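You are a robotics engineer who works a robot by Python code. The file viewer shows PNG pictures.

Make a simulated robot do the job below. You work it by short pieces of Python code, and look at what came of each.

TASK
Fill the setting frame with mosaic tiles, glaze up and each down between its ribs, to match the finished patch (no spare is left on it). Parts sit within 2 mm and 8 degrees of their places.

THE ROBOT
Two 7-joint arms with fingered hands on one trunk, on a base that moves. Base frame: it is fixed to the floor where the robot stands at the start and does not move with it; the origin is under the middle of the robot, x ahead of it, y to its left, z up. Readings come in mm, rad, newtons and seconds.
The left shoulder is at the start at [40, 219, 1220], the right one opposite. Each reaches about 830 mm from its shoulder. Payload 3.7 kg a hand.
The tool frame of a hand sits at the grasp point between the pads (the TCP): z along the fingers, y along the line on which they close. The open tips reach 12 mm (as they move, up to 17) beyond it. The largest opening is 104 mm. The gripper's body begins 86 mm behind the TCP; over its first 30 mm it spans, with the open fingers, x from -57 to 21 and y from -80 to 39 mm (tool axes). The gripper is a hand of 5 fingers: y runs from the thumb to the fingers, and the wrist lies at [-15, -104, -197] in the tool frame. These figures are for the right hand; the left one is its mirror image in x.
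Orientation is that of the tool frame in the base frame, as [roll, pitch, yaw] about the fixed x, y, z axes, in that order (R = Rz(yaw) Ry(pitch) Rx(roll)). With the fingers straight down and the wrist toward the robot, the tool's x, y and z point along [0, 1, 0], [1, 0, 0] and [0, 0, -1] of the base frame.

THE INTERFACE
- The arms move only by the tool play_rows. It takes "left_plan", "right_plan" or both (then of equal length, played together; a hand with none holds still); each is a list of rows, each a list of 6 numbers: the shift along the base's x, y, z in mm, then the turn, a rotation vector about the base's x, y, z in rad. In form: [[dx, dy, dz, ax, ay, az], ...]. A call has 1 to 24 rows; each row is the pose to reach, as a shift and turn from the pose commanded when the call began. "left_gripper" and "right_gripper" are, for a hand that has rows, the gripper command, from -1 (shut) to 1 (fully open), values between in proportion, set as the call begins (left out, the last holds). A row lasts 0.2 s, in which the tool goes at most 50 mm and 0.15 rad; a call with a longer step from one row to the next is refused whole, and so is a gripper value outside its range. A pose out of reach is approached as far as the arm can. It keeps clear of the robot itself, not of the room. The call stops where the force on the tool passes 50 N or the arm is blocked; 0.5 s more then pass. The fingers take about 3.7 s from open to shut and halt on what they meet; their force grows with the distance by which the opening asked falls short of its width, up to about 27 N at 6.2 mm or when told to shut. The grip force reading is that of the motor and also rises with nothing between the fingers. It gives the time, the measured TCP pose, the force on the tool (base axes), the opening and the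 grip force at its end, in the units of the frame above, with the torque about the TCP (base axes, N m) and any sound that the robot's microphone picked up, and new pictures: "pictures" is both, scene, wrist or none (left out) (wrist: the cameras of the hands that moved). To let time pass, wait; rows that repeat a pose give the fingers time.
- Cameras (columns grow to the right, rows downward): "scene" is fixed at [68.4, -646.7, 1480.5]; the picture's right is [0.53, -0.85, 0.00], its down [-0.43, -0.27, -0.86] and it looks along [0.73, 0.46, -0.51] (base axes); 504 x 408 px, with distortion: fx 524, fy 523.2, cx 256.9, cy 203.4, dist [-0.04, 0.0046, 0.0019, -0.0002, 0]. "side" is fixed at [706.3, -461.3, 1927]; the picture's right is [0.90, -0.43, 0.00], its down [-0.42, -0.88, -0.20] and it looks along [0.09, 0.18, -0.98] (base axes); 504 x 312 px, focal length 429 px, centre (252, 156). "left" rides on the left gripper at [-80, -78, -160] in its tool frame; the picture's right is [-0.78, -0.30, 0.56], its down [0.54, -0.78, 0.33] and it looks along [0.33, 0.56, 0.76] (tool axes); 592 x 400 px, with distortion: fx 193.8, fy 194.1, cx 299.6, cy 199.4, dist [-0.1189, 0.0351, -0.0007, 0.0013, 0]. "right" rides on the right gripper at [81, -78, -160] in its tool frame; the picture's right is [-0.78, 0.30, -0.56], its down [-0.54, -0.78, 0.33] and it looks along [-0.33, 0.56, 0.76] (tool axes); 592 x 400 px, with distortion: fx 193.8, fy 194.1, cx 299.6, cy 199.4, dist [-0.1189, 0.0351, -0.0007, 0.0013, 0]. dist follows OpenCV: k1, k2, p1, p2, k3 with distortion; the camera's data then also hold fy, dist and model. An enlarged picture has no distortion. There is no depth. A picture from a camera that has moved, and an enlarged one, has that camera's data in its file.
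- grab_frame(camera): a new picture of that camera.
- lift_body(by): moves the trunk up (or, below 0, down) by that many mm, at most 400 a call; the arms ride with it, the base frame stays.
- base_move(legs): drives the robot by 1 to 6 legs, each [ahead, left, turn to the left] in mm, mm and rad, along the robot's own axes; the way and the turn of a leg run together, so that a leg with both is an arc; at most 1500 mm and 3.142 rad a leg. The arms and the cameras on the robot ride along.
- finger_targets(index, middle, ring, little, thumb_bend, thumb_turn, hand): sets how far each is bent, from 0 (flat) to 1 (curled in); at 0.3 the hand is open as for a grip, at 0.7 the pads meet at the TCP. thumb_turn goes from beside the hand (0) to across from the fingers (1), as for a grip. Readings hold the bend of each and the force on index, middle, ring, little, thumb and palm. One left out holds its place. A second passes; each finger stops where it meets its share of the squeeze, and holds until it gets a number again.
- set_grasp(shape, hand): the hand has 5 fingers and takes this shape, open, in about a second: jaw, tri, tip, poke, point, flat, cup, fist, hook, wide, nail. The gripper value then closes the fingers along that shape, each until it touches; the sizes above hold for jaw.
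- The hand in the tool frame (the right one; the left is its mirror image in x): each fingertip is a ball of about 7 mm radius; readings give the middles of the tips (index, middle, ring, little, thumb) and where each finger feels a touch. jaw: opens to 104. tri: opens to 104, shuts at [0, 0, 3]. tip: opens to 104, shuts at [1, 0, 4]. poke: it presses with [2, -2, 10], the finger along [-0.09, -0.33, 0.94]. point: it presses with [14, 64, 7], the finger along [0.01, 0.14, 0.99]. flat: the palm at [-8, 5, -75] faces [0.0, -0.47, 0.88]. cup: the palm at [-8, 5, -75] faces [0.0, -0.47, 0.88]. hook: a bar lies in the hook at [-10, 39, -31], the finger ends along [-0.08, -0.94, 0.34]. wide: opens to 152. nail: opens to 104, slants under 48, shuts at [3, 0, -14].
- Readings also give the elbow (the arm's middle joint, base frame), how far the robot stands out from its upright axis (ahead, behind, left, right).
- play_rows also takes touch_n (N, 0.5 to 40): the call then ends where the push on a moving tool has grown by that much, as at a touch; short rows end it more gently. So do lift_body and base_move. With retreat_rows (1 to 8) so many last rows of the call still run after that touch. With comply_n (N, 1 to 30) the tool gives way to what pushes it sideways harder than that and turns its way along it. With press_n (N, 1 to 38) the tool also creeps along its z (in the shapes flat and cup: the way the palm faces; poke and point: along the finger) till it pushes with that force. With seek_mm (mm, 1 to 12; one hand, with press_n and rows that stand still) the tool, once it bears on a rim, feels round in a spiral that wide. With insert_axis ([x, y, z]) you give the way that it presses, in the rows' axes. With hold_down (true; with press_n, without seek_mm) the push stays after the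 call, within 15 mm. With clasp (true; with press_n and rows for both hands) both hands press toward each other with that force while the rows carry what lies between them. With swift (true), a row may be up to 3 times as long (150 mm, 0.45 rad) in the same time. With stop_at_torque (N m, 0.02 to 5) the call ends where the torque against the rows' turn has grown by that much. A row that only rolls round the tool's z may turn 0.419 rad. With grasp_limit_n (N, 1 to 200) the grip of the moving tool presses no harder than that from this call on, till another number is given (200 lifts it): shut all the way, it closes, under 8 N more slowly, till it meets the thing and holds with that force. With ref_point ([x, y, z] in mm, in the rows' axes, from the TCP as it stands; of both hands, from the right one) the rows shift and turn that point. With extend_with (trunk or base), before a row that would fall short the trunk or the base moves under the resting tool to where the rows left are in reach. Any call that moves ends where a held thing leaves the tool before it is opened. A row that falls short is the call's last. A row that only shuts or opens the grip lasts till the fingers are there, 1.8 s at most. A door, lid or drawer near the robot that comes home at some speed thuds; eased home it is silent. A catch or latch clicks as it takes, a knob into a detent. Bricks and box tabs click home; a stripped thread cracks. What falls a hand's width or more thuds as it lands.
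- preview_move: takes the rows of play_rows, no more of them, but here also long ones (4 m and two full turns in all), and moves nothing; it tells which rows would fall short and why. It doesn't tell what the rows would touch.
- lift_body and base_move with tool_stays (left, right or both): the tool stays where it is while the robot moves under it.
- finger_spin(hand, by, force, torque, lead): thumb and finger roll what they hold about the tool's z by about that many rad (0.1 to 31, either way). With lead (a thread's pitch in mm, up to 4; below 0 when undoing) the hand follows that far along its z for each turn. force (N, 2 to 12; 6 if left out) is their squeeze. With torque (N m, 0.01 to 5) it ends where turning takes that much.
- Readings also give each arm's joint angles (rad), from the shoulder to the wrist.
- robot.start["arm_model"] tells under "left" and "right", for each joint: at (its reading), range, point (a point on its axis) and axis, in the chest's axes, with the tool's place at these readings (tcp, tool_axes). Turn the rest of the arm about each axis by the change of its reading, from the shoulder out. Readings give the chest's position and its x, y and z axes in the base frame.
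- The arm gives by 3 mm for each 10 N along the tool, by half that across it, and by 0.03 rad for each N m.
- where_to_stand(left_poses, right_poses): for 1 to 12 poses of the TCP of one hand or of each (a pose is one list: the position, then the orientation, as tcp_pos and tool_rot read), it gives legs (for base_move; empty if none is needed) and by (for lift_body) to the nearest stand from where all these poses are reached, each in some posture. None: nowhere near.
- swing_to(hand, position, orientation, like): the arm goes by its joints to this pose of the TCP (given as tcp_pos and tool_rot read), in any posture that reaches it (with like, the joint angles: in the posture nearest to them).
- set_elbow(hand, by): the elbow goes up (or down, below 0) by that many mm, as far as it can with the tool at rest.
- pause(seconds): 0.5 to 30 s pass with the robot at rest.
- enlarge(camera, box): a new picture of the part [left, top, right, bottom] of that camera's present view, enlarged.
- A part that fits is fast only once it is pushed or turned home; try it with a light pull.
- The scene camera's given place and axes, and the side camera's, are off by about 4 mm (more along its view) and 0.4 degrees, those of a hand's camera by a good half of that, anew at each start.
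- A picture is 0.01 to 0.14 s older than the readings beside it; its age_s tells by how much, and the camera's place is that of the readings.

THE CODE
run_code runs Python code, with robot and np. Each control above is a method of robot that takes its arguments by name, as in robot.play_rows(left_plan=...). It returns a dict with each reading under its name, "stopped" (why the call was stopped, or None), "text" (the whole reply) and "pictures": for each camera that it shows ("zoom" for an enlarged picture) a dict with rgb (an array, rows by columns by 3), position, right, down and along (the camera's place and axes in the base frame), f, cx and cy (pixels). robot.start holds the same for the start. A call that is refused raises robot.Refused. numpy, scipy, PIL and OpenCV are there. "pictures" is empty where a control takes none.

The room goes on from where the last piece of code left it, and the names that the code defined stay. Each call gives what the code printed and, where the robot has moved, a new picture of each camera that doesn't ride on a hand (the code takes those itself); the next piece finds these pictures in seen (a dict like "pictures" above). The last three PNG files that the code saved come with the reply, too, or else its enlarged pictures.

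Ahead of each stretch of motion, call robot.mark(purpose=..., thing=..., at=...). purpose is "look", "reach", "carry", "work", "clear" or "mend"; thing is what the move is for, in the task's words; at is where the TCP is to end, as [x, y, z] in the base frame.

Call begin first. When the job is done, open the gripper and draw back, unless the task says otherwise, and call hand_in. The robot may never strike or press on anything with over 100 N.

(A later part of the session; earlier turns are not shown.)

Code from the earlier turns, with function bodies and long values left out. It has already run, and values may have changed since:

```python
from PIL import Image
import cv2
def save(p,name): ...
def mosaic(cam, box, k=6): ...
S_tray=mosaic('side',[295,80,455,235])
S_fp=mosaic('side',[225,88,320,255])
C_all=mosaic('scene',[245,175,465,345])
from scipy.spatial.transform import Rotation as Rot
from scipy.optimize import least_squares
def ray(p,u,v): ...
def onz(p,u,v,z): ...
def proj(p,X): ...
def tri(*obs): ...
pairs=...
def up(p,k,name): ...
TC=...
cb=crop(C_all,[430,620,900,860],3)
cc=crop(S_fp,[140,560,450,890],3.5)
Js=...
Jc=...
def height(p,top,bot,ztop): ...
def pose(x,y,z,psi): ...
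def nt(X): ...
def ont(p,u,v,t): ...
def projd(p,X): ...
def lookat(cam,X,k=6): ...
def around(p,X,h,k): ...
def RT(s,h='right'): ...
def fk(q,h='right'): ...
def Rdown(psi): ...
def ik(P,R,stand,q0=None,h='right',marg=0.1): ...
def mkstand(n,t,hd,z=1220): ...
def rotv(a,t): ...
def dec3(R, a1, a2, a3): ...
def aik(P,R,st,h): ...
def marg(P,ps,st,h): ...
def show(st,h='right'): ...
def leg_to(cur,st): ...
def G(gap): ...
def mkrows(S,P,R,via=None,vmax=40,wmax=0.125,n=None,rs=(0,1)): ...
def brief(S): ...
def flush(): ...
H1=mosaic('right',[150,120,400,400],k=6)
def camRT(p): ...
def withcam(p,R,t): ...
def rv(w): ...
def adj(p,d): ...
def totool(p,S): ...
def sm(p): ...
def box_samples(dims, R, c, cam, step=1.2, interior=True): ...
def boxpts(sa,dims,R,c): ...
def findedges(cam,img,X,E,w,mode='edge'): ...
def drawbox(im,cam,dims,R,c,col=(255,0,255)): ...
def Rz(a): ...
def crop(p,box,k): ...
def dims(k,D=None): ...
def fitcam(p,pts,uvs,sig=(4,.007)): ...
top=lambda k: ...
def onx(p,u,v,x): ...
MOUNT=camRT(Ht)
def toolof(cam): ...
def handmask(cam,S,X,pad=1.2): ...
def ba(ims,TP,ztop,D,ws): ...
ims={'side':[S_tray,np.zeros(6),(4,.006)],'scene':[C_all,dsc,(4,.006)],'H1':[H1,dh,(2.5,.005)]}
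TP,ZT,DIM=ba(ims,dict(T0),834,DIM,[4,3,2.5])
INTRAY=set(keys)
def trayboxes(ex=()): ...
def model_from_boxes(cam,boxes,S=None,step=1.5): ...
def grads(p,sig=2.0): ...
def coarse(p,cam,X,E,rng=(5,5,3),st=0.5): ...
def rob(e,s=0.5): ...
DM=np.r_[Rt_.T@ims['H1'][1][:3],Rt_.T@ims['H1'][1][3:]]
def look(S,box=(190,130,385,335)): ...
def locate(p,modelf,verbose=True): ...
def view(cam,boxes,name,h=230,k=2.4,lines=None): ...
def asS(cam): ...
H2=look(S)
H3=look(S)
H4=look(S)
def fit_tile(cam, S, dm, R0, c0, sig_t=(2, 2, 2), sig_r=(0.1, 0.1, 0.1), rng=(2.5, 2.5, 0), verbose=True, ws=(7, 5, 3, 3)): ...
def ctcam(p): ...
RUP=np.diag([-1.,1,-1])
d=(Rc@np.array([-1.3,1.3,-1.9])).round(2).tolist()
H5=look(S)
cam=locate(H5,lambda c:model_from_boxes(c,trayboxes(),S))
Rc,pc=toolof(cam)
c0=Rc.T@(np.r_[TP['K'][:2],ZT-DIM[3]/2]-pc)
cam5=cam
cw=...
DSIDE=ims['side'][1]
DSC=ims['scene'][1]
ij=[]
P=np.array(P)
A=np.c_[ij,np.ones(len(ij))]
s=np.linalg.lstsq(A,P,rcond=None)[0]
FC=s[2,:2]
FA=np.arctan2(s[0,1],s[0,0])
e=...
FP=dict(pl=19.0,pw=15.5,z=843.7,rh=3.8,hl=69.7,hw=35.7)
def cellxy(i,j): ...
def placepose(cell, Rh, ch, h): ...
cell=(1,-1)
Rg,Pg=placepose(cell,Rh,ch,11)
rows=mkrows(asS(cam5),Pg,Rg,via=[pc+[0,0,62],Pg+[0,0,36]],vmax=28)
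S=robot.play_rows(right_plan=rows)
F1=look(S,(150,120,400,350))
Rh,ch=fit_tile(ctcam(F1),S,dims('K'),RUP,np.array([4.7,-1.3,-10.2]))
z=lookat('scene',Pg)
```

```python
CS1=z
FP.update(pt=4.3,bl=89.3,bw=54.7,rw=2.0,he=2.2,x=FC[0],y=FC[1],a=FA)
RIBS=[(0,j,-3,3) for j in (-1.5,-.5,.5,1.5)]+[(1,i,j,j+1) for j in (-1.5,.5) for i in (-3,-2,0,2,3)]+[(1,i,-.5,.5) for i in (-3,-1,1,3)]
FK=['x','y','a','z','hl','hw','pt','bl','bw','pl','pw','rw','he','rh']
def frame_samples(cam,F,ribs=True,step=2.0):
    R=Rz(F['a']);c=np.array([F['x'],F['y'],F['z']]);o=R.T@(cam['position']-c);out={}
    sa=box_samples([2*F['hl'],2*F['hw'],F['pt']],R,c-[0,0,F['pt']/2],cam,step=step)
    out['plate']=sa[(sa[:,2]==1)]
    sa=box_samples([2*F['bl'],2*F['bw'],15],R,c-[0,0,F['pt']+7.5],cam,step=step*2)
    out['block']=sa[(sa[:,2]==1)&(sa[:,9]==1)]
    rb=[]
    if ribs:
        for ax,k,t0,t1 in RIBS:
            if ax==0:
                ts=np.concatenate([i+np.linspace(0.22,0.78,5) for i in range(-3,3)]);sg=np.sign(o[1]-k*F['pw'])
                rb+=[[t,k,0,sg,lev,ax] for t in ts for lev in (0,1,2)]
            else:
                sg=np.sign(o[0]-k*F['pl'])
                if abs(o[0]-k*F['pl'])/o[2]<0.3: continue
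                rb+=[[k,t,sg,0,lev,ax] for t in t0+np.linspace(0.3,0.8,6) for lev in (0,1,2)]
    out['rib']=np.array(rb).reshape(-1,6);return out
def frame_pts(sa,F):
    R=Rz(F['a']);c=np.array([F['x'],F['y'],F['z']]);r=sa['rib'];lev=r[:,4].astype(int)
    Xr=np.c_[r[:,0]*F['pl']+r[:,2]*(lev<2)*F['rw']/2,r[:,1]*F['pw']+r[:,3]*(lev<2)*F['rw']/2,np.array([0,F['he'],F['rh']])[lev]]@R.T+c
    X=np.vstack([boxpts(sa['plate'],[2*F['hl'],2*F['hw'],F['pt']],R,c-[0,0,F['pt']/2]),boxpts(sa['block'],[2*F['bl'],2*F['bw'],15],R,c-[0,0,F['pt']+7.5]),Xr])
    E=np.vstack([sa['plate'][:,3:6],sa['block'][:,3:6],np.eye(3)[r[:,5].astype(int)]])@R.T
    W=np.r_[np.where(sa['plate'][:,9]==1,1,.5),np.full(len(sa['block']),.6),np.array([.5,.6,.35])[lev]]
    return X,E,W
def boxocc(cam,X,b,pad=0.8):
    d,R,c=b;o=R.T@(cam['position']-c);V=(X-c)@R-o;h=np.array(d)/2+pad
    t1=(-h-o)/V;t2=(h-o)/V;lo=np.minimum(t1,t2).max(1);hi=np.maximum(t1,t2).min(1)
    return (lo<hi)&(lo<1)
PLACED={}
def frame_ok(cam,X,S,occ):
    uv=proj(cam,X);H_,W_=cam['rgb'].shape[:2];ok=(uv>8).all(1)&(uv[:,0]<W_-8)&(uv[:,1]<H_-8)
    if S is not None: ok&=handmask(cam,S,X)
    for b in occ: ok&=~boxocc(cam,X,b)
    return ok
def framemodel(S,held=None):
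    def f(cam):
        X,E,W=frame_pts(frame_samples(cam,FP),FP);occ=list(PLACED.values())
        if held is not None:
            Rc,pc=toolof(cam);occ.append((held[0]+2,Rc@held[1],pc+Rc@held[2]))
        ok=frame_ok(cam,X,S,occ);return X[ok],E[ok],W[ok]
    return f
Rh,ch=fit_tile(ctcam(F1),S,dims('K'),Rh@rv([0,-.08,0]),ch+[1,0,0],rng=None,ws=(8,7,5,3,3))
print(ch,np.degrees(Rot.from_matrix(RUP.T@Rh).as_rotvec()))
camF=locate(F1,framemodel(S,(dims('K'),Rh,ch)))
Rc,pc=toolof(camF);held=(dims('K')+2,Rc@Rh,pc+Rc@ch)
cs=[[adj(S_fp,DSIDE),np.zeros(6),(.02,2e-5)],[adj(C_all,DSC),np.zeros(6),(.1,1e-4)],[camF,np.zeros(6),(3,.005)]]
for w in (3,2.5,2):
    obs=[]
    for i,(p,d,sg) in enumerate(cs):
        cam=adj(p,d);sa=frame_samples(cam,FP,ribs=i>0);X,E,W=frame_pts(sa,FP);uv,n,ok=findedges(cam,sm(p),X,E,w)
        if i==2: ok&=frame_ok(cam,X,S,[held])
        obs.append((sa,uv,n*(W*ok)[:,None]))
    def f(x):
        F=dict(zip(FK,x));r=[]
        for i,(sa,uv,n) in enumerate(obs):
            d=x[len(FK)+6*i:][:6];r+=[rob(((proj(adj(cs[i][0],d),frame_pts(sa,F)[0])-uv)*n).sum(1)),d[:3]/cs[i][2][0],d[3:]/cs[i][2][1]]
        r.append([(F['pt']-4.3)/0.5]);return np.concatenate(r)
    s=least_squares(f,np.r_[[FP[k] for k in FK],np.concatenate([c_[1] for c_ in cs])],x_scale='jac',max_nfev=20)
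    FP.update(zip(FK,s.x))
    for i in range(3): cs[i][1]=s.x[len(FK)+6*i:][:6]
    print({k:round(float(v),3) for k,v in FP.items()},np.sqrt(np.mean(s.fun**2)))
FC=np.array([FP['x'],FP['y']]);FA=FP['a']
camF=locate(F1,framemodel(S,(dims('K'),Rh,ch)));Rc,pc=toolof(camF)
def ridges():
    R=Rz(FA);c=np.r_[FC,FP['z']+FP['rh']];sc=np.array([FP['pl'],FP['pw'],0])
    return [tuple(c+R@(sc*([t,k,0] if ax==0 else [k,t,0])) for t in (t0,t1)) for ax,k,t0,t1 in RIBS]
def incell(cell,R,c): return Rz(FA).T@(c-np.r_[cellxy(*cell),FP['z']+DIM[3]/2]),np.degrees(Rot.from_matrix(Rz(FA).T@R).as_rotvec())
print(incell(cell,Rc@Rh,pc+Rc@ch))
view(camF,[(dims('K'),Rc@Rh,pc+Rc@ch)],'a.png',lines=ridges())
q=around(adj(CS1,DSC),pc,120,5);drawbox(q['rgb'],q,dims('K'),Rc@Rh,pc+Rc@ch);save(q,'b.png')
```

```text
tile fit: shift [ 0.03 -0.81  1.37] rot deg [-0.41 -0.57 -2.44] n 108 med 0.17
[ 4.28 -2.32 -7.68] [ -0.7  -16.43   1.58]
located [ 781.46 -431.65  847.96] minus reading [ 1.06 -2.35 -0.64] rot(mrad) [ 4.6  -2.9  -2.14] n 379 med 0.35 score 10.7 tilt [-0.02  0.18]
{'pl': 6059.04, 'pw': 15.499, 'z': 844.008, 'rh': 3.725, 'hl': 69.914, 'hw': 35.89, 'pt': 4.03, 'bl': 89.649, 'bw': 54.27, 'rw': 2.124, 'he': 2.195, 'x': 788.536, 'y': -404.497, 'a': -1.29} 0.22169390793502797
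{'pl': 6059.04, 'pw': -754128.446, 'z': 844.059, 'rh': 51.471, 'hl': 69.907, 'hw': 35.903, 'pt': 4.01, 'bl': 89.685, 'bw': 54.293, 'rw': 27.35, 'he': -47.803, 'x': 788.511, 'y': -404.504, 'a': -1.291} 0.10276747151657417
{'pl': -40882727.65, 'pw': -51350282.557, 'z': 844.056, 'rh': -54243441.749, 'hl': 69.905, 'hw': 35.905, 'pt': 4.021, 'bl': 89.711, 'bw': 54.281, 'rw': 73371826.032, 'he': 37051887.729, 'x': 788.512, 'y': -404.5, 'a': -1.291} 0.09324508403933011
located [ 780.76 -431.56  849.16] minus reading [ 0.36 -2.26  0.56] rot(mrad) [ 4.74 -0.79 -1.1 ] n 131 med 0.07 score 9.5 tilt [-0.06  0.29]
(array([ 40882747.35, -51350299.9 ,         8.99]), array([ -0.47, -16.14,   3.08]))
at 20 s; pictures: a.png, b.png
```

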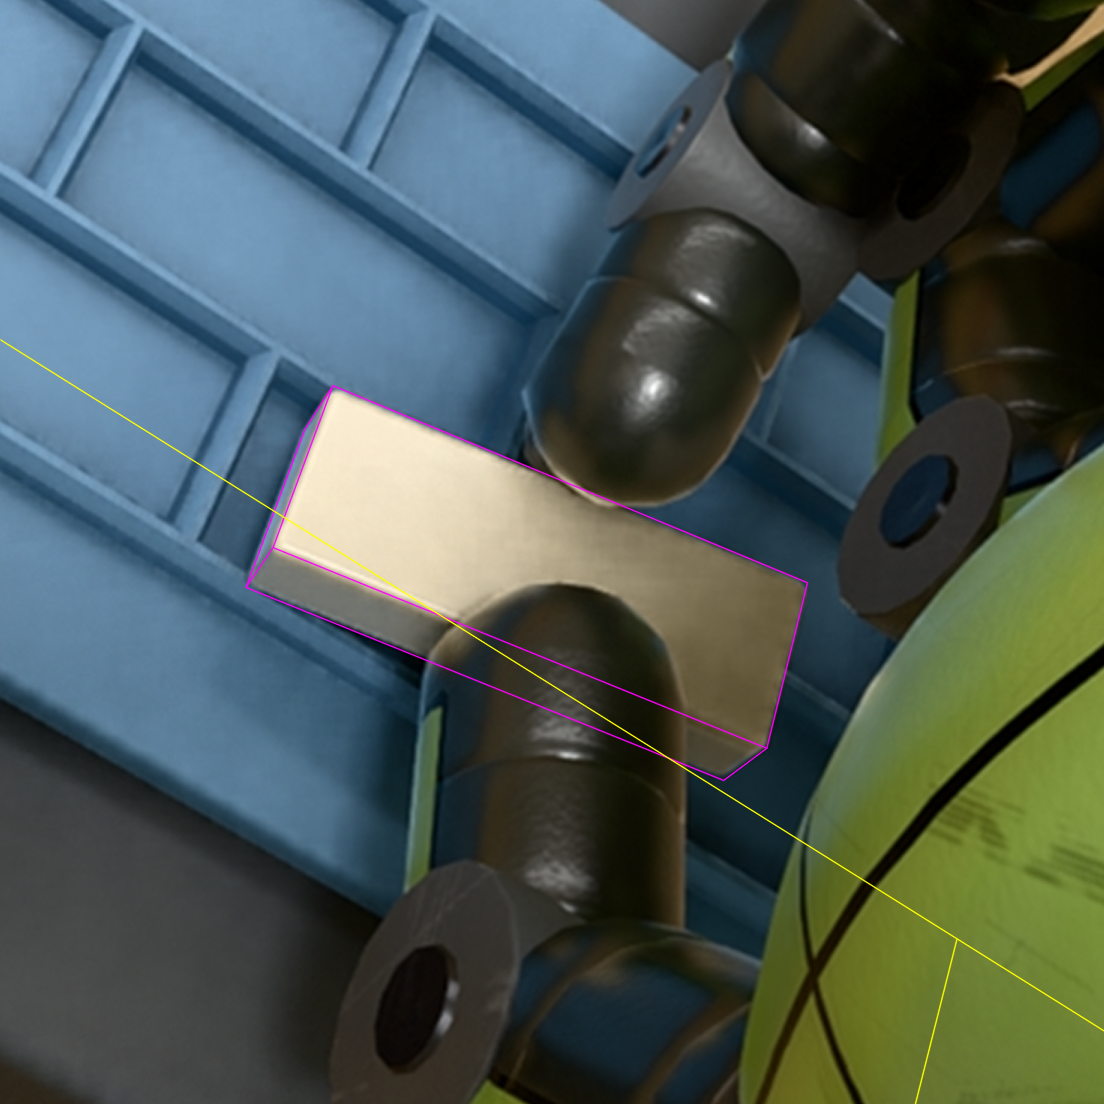

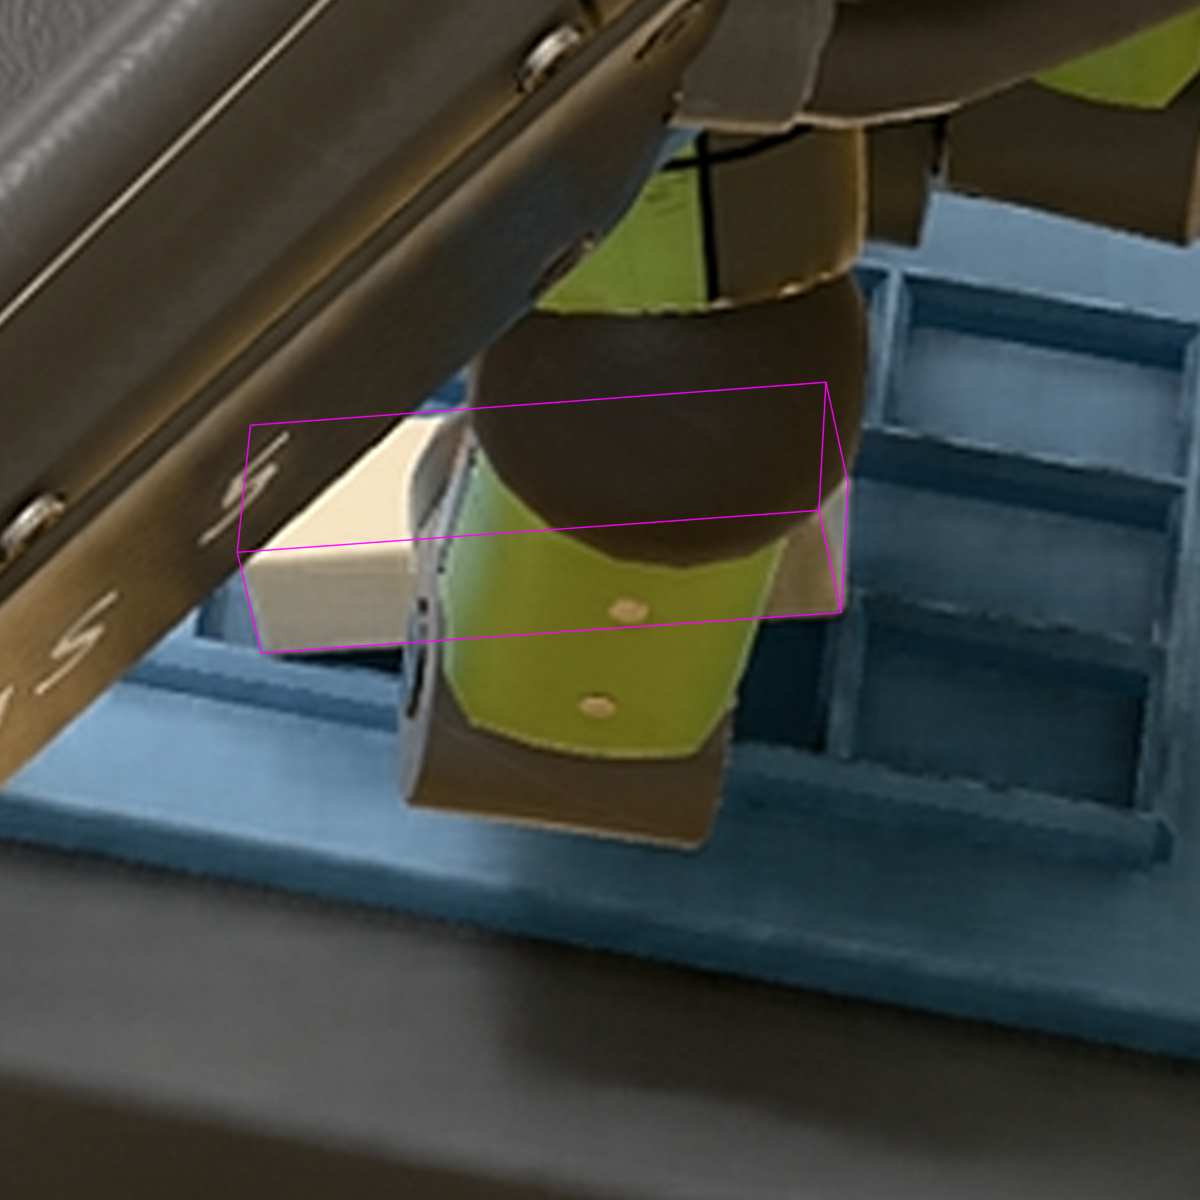

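```python
FP.update(pl=19.0,pw=15.5,rh=3.72,rw=2.12,he=2.2)
def frame_samples(cam,F,ribs=True,step=2.0):
    R=Rz(F['a']);c=np.array([F['x'],F['y'],F['z']]);o=R.T@(cam['position']-c);out={}
    sa=box_samples([2*F['hl'],2*F['hw'],F['pt']],R,c-[0,0,F['pt']/2],cam,step=step)
    out['plate']=sa[(sa[:,2]==1)]
    sa=box_samples([2*F['bl'],2*F['bw'],15],R,c-[0,0,F['pt']+7.5],cam,step=step*2)
    out['block']=sa[(sa[:,2]==1)&(sa[:,9]==1)]
    rb=[]
    if ribs:
        for ax,k,t0,t1 in RIBS:
            if ax==0:
                ts=np.concatenate([i+np.linspace(0.22,0.78,5) for i in range(-3,3)]);sg=np.sign(o[1]-k*F['pw'])
                rb+=[[t,k,0,sg,lev,ax] for t in ts for lev in (0,1,2)]
            else:
                sg=np.sign(o[0]-k*F['pl']);sl=abs(o[0]-k*F['pl'])/o[2]
                rb+=[[k,t,sg,0,lev,ax] for t in t0+np.linspace(0.3,0.8,6) for lev in ((0,1,2) if sl>0.3 else (2,))]
    out['rib']=np.array(rb).reshape(-1,6);return out
x00=np.array([FP[k] for k in FK])
for w in (3,2.5,2):
    obs=[]
    for i,(p,d,sg) in enumerate(cs):
        cam=adj(p,d);sa=frame_samples(cam,FP,ribs=i>0);X,E,W=frame_pts(sa,FP);uv,n,ok=findedges(cam,sm(p),X,E,w)
        if i==2: ok&=frame_ok(cam,X,S,[held])
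        obs.append((sa,uv,n*(W*ok)[:,None]))
    def f(x):
        F=dict(zip(FK,x));r=[]
        for i,(sa,uv,n) in enumerate(obs):
            d=x[len(FK)+6*i:][:6];r+=[rob(((proj(adj(cs[i][0],d),frame_pts(sa,F)[0])-uv)*n).sum(1)),d[:3]/cs[i][2][0],d[3:]/cs[i][2][1]]
        r.append((x[:len(FK)]-x00)/0.5);r.append([(F['pl']-19)/0.02]);return np.concatenate(r)
    s=least_squares(f,np.r_[[FP[k] for k in FK],np.concatenate([c_[1] for c_ in cs])],x_scale='jac',max_nfev=20)
    FP.update(zip(FK,s.x))
    for i in range(3): cs[i][1]=s.x[len(FK)+6*i:][:6]
print({k:round(float(v),3) for k,v in FP.items()},np.sqrt(np.mean(s.fun**2)))
FC=np.array([FP['x'],FP['y']]);FA=FP['a']
camF=locate(F1,framemodel(S,(dims('K'),Rh,ch)));Rc,pc=toolof(camF)
print(incell(cell,Rc@Rh,pc+Rc@ch))
def corners(cell,dm,R,c):
    u=np.array([[-1,-1,-1],[-1,1,-1],[1,-1,-1],[1,1,-1]])*dm/2
    return ((u@R.T+c)-np.r_[cellxy(*cell),FP['z']])@Rz(FA)-u*[1,1,0]
print(corners(cell,dims('K'),Rc@Rh,pc+Rc@ch))
q=crop(camF,[480,270,1180,870],2)
drawbox(q['rgb'],q,dims('K'),Rc@Rh,pc+Rc@ch)
for a,b in ridges():
    w=(proj(q,np.array([a,b]))*16).round().astype(int);cv2.line(q['rgb'],tuple(w[0].tolist()),tuple(w[1].tolist()),(255,255,0),1,cv2.LINE_AA,4)
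save(q,'a.png')
```

```text
{'pl': 19.018, 'pw': 15.505, 'z': 844.107, 'rh': 3.18, 'hl': 69.887, 'hw': 35.915, 'pt': 4.04, 'bl': 89.705, 'bw': 54.262, 'rw': 1.75, 'he': 2.026, 'x': 788.5, 'y': -404.508, 'a': -1.292} 0.15189911559716174
located [ 781.03 -431.52  849.08] minus reading [ 0.63 -2.22  0.48] rot(mrad) [ 8.38  0.36 -1.58] n 415 med 0.07 score 11.6 tilt [-0.28  0.29]
(array([ 0.72, -1.53,  8.88]), array([ -0.67, -16.08,   3.14]))
[[ 2.79 -2.49  4.39]
 [ 2.16 -2.51  4.16]
 [ 1.39 -0.58 13.89]
 [ 0.76 -0.6  13.66]]
at 20 s; pictures: a.png
```

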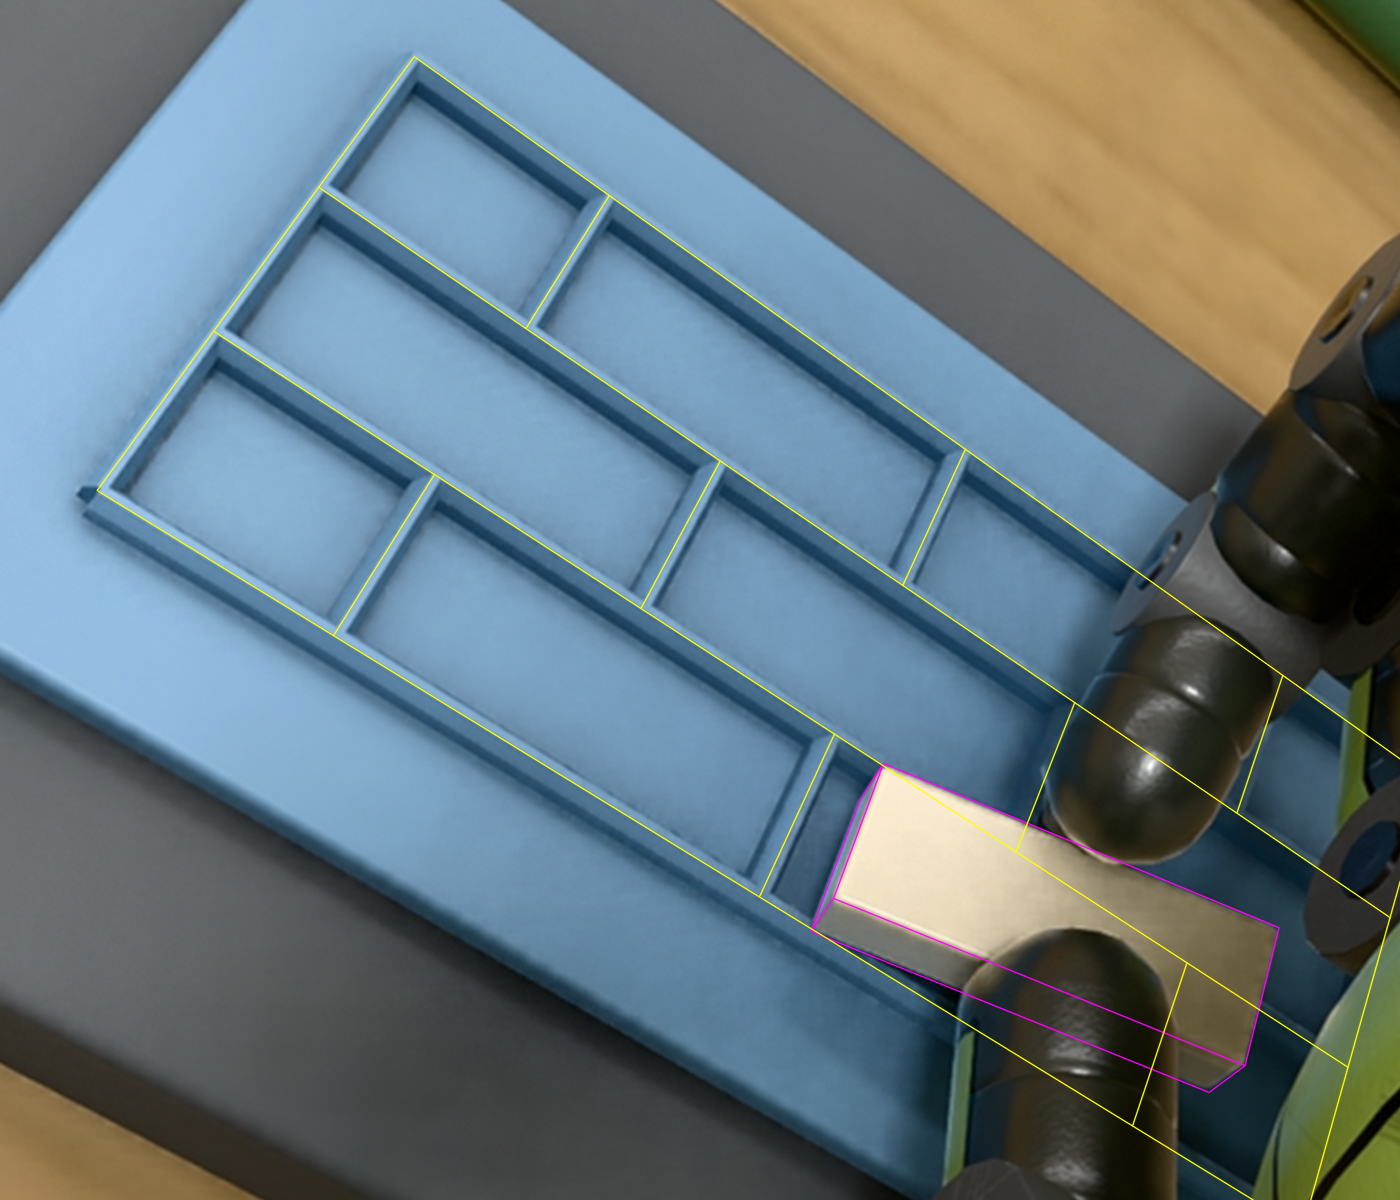

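```python
def stepto(cam,ch,dcell,drot_deg,fr):
    # rows that shift/turn the held tile's centre; fr: list of (share of lateral+turn, dz)
    Rc,pc=toolof(cam);r=Rc@ch;rows=[]
    for a,dz in fr:
        w=Rz(FA)@np.radians(drot_deg)*a;d=Rz(FA)@np.r_[np.array(dcell)*a,dz]+r-rv(w)@r
        rows.append(np.r_[d,w].round(4).tolist())
    return rows
def fit_held(p,dm,Rh,ch,verbose=False,pitches=(0,-6,6,-12,12,-18,18)):
    cam=ctcam(p);S=p['S'];grads(cam);cands=[]
    for pa in pitches:
        R0=Rh@rv([0,np.radians(pa),0])
        try: R,c=fit_tile(cam,S,dm,R0,ch,sig_t=(1.5,1.5,1.5),rng=(3,3,0),verbose=False)
        except Exception as ex: continue
        sa=box_samples(dm,R,c,cam,step=0.6);X=boxpts(sa,dm,R,c);ok=handmask(cam,S,X,pad=0.8)&(sa[:,10]>0.8)
        uv,n,k=findedges(cam,sm(cam),X[ok],sa[ok,3:6]@R.T,3);e=np.abs(((proj(cam,X[ok])-uv)*n).sum(1))
        cands.append((np.mean(k*np.exp(-(e/0.6)**2)),R,c))
    cands.sort(key=lambda a:-a[0]);sc,R,c=cands[0]
    print('  held: centre',c,'rot',np.degrees(Rot.from_matrix(RUP.T@R).as_rotvec()),'score',round(sc,2),[round(float(a[0]),2) for a in cands[1:]])
    return R,c
def check(S,k,cell,Rh,ch,pitches=(0,-6,6),scene=True):
    global PH
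    PH=look(S,(150,130,400,335));Rh,ch=fit_held(PH,dims(k),Rh,ch,pitches=pitches)
    cam=locate(PH,framemodel(S,(dims(k),Rh,ch)));Rc,pc=toolof(cam)
    print('  in cell',*incell(cell,Rc@Rh,pc+Rc@ch));print(corners(cell,dims(k),Rc@Rh,pc+Rc@ch))
    a=view(cam,[(dims(k),Rc@Rh,pc+Rc@ch)],None,h=190,k=2.2,lines=ridges())['rgb']
    if scene:
        q=around(adj(lookat('scene',pc),DSC),pc+Rc@ch,95,4.4);drawbox(q['rgb'],q,dims(k),Rc@Rh,pc+Rc@ch);a=np.hstack([a,q['rgb']])
    Image.fromarray(a).save('a.png')
    return cam,Rh,ch
DM[:3]=Rc.T@[0.5,-2.1,0.3];DM[3:]=[.005,-.001,-.001]
S=robot.play_rows(right_plan=stepto(camF,ch,[-0.2,1.53],[0,0,-3.1],[(0.7,0),(1,-0.7),(1,-3),(1,-5.5)]));brief(S)
camF,Rh,ch=check(S,'K',cell,Rh,ch)
```

```text
t 22.0 stop None tcp [ 782.7 -428.8  842.3] tilt [0.03 0.48] psi 14.39 F [0.0, -0.3, 0.7] gap 6.1 grip 4.8
  ff [6.0, 0.0, 0.0, 0.1, 6.8, 0.0] idx [3.6, 9.0, -13.6] th [2.6, -12.6, -14.6] q [-0.588, -0.091, 1.527, 2.112, 1.002, -1.384, -0.595] elb [ 349. -431.  957.] chest [349.3, -118.9, 1218.2]
  | right_touch: [[-0.7, 3.6, -8.9], -, -, -, [-1.7, -7.9, -7.7]]
  | right joints allow a turn about the tool's z of: [0.524, -3.316]
  held: centre [ 4.17 -2.31 -8.03] rot [ 1.02 -7.97  4.01] score 0.81 [0.8, 0.57]
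located [ 782.23 -430.65  842.78] minus reading [-0.47 -1.85  0.48] rot(mrad) [6.45 0.15 0.26] n 414 med 0.06 score 11.2 tilt [-0.36  0.32]
  in cell [0.21 0.11 2.93] [ 0.66 -7.57  2.47]
[[ 1.14 -0.56  0.64]
 [ 0.61 -0.57  0.75]
 [ 0.8   0.89  5.17]
 [ 0.28  0.88  5.28]]
at 22 s; pictures: scene, side, a.png
```

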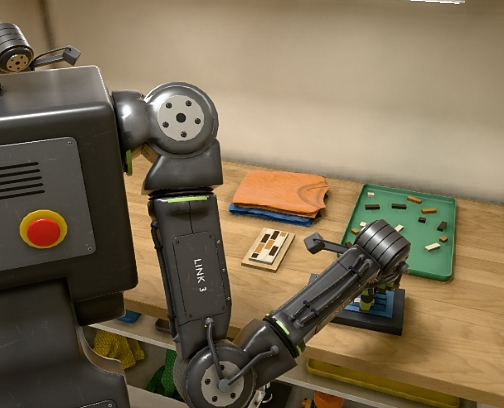

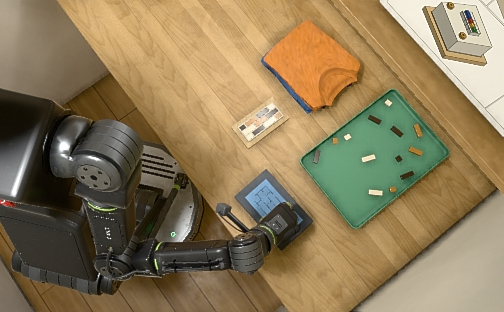

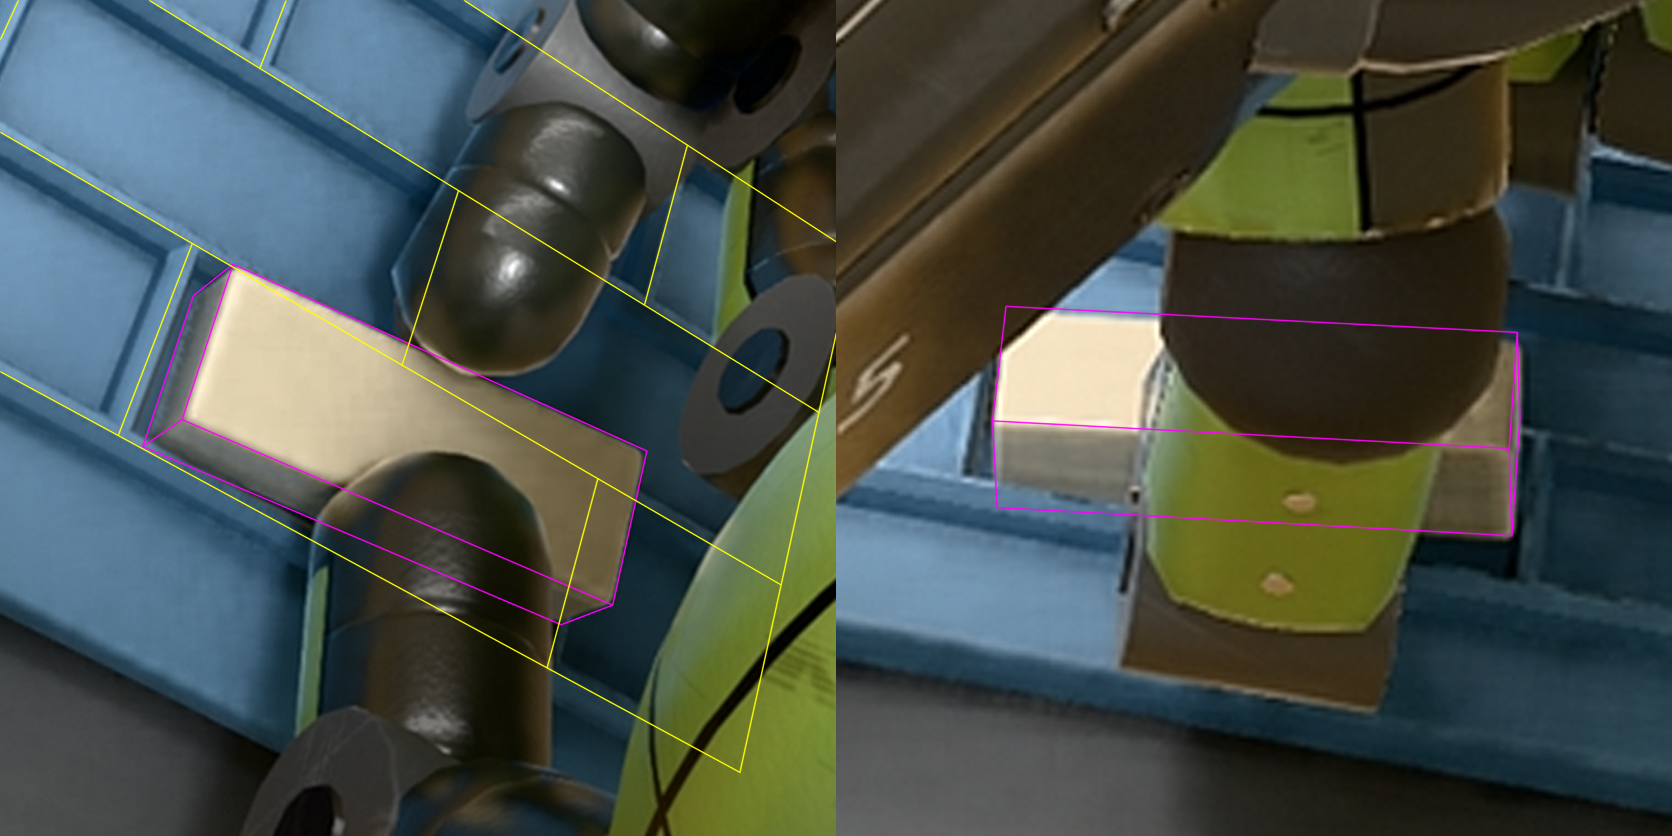

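```python
S=robot.play_rows(right_plan=stepto(camF,ch,[-0.6,-0.5],[0,0,-1.5],[(1,-0.6),(1,-1.8),(1,-2.8)]));brief(S)
camF,Rh,ch=check(S,'K',cell,Rh@rv([0,.1,0]),ch)
```

```text
t 22.9 stop None tcp [ 781.  -428.2  840. ] tilt [0.27 0.24] psi 12.85 F [0.7, 0.2, 1.3] gap 6.3 grip 4.9
  ff [6.3, 0.0, 0.0, 0.0, 7.0, 0.0] idx [3.6, 9.0, -13.6] th [2.6, -12.6, -14.6] q [-0.627, -0.099, 1.491, 2.122, 0.995, -1.332, -0.546] elb [ 342. -433.  961.] chest [349.1, -119.0, 1218.4]
  | right_touch: [[0.3, 4.2, -7.4], -, -, -, [-0.9, -8.0, -8.3]]
  | right joints allow a turn about the tool's z of: [0.524, -3.316]
  held: centre [ 4.39 -2.2  -8.18] rot [ 0.32 -1.06  3.71] score 0.85 [0.85, 0.85]
located [ 781.85 -430.63  840.56] minus reading [ 0.85 -2.43  0.56] rot(mrad) [7.16 1.87 1.86] n 410 med 0.06 score 10.8 tilt [-0.28  0.15]
  in cell [-0.21 -0.01  0.85] [ 0.05 -0.84  0.54]
[[-0.09 -0.17  0.59]
 [-0.21 -0.17  0.6 ]
 [-0.1   0.15  1.1 ]
 [-0.21  0.16  1.11]]
at 23 s; pictures: scene, side, a.png
```

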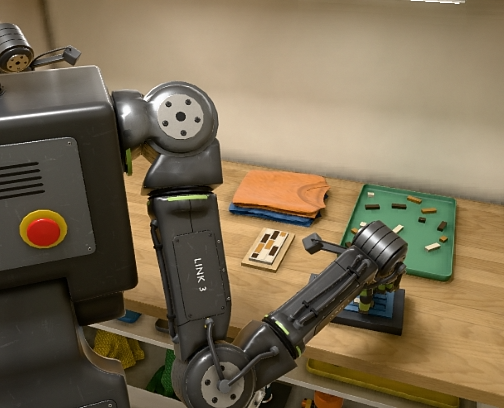

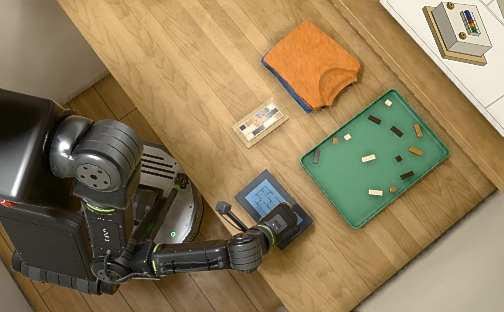

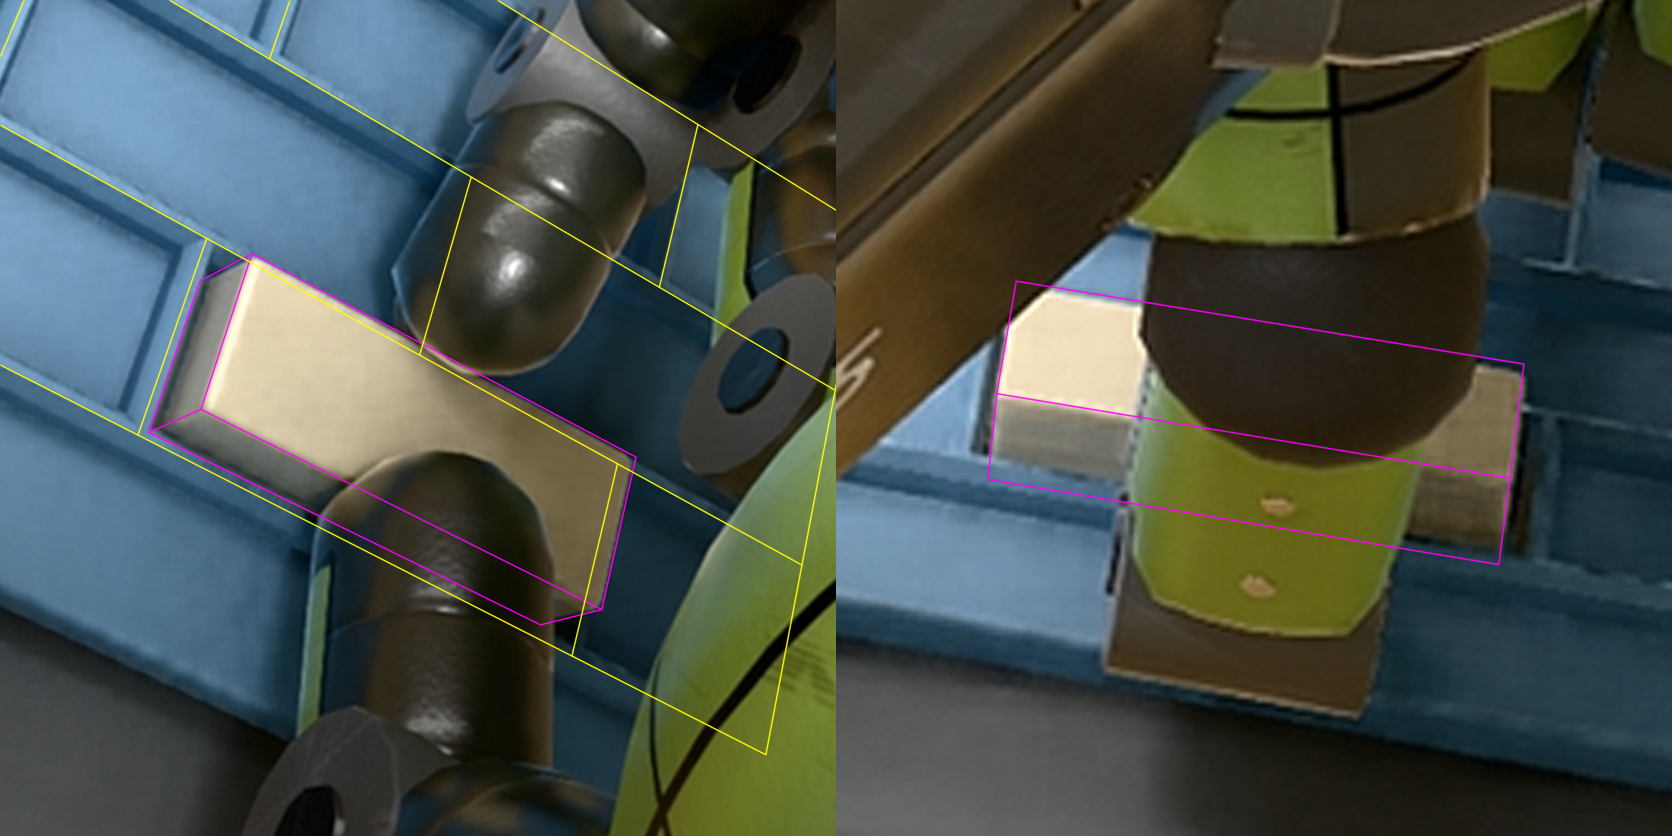

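```python
NAME={'cl':'long cream tile','cs':'small cream tile','dl':'long dark tile','ds':'small dark tile','ol':'long ochre tile','os':'small ochre tile'}
def release(k,cell,gap=22):
    global S,camF
    robot.mark(purpose='clear',thing=NAME[TC[k][0]],at=(RT(S)[1]+[0,0,12]).round().tolist())
    S=robot.play_rows(right_plan=[[0,0,z,0,0,0] for z in (0,0,1.5,6,12)],right_gripper=G(gap));brief(S)
    return seated(k,cell)
def seated(k,cell):
    global camF,PH
    PLACED[k]=(dims(k),Rz(FA),np.r_[cellxy(*cell),FP['z']+DIM[3]/2])
    PH=look(S,(150,130,400,335));camF=locate(PH,framemodel(S))
    R,c=fit_tile(camF,S,*PLACED[k],sig_t=(2,2,.5),rng=(1.5,1.5,0),verbose=False);print('  placed',*incell(cell,R,c));PLACED[k]=(dims(k),R,c)
    a=view(camF,[],None,h=190,k=2.2)['rgb'];q=around(adj(lookat('scene',c),DSC),c,95,4.4)
    Image.fromarray(np.hstack([a,q['rgb']])).save('a.png')
release('K',cell)
St=adj(S_tray,DSIDE);Ca=adj(C_all,DSC);H1c=adj(H1,ims['H1'][1])
save(crop(H1c,[80,200,900,900],1.6),'b.png');save(crop(Ca,[530,30,1300,660],1.9),'c.png')
```

```text
t 25.0 stop None tcp [ 782.5 -428.5  851.4] tilt [0.15 0.27] psi 12.67 F [0.1, -0.5, 0.2] gap 23.0 grip 0.0
  ff [0.1, 0.0, 0.0, 0.0, 0.1, 0.0] idx [2.6, 18.0, -14.1] th [1.6, -19.3, -15.2] q [-0.731, -0.079, 1.438, 2.143, 1.038, -1.271, -0.468] elb [ 325. -457.  980.] chest [349.3, -119.1, 1218.6]
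  | right joints allow a turn about the tool's z of: [5.061, -3.316]
located [ 781.67 -431.32  851.17] minus reading [-0.83 -2.82 -0.23] rot(mrad) [ 7.06  0.17 -0.18] n 448 med 0.07 score 10.3 tilt [-0.38  0.11]
  placed [ 0.02  0.05 -0.1 ] [ 1.21 -1.24 -0.06]
at 25 s; pictures: scene, side, a.png, b.png, c.png
```

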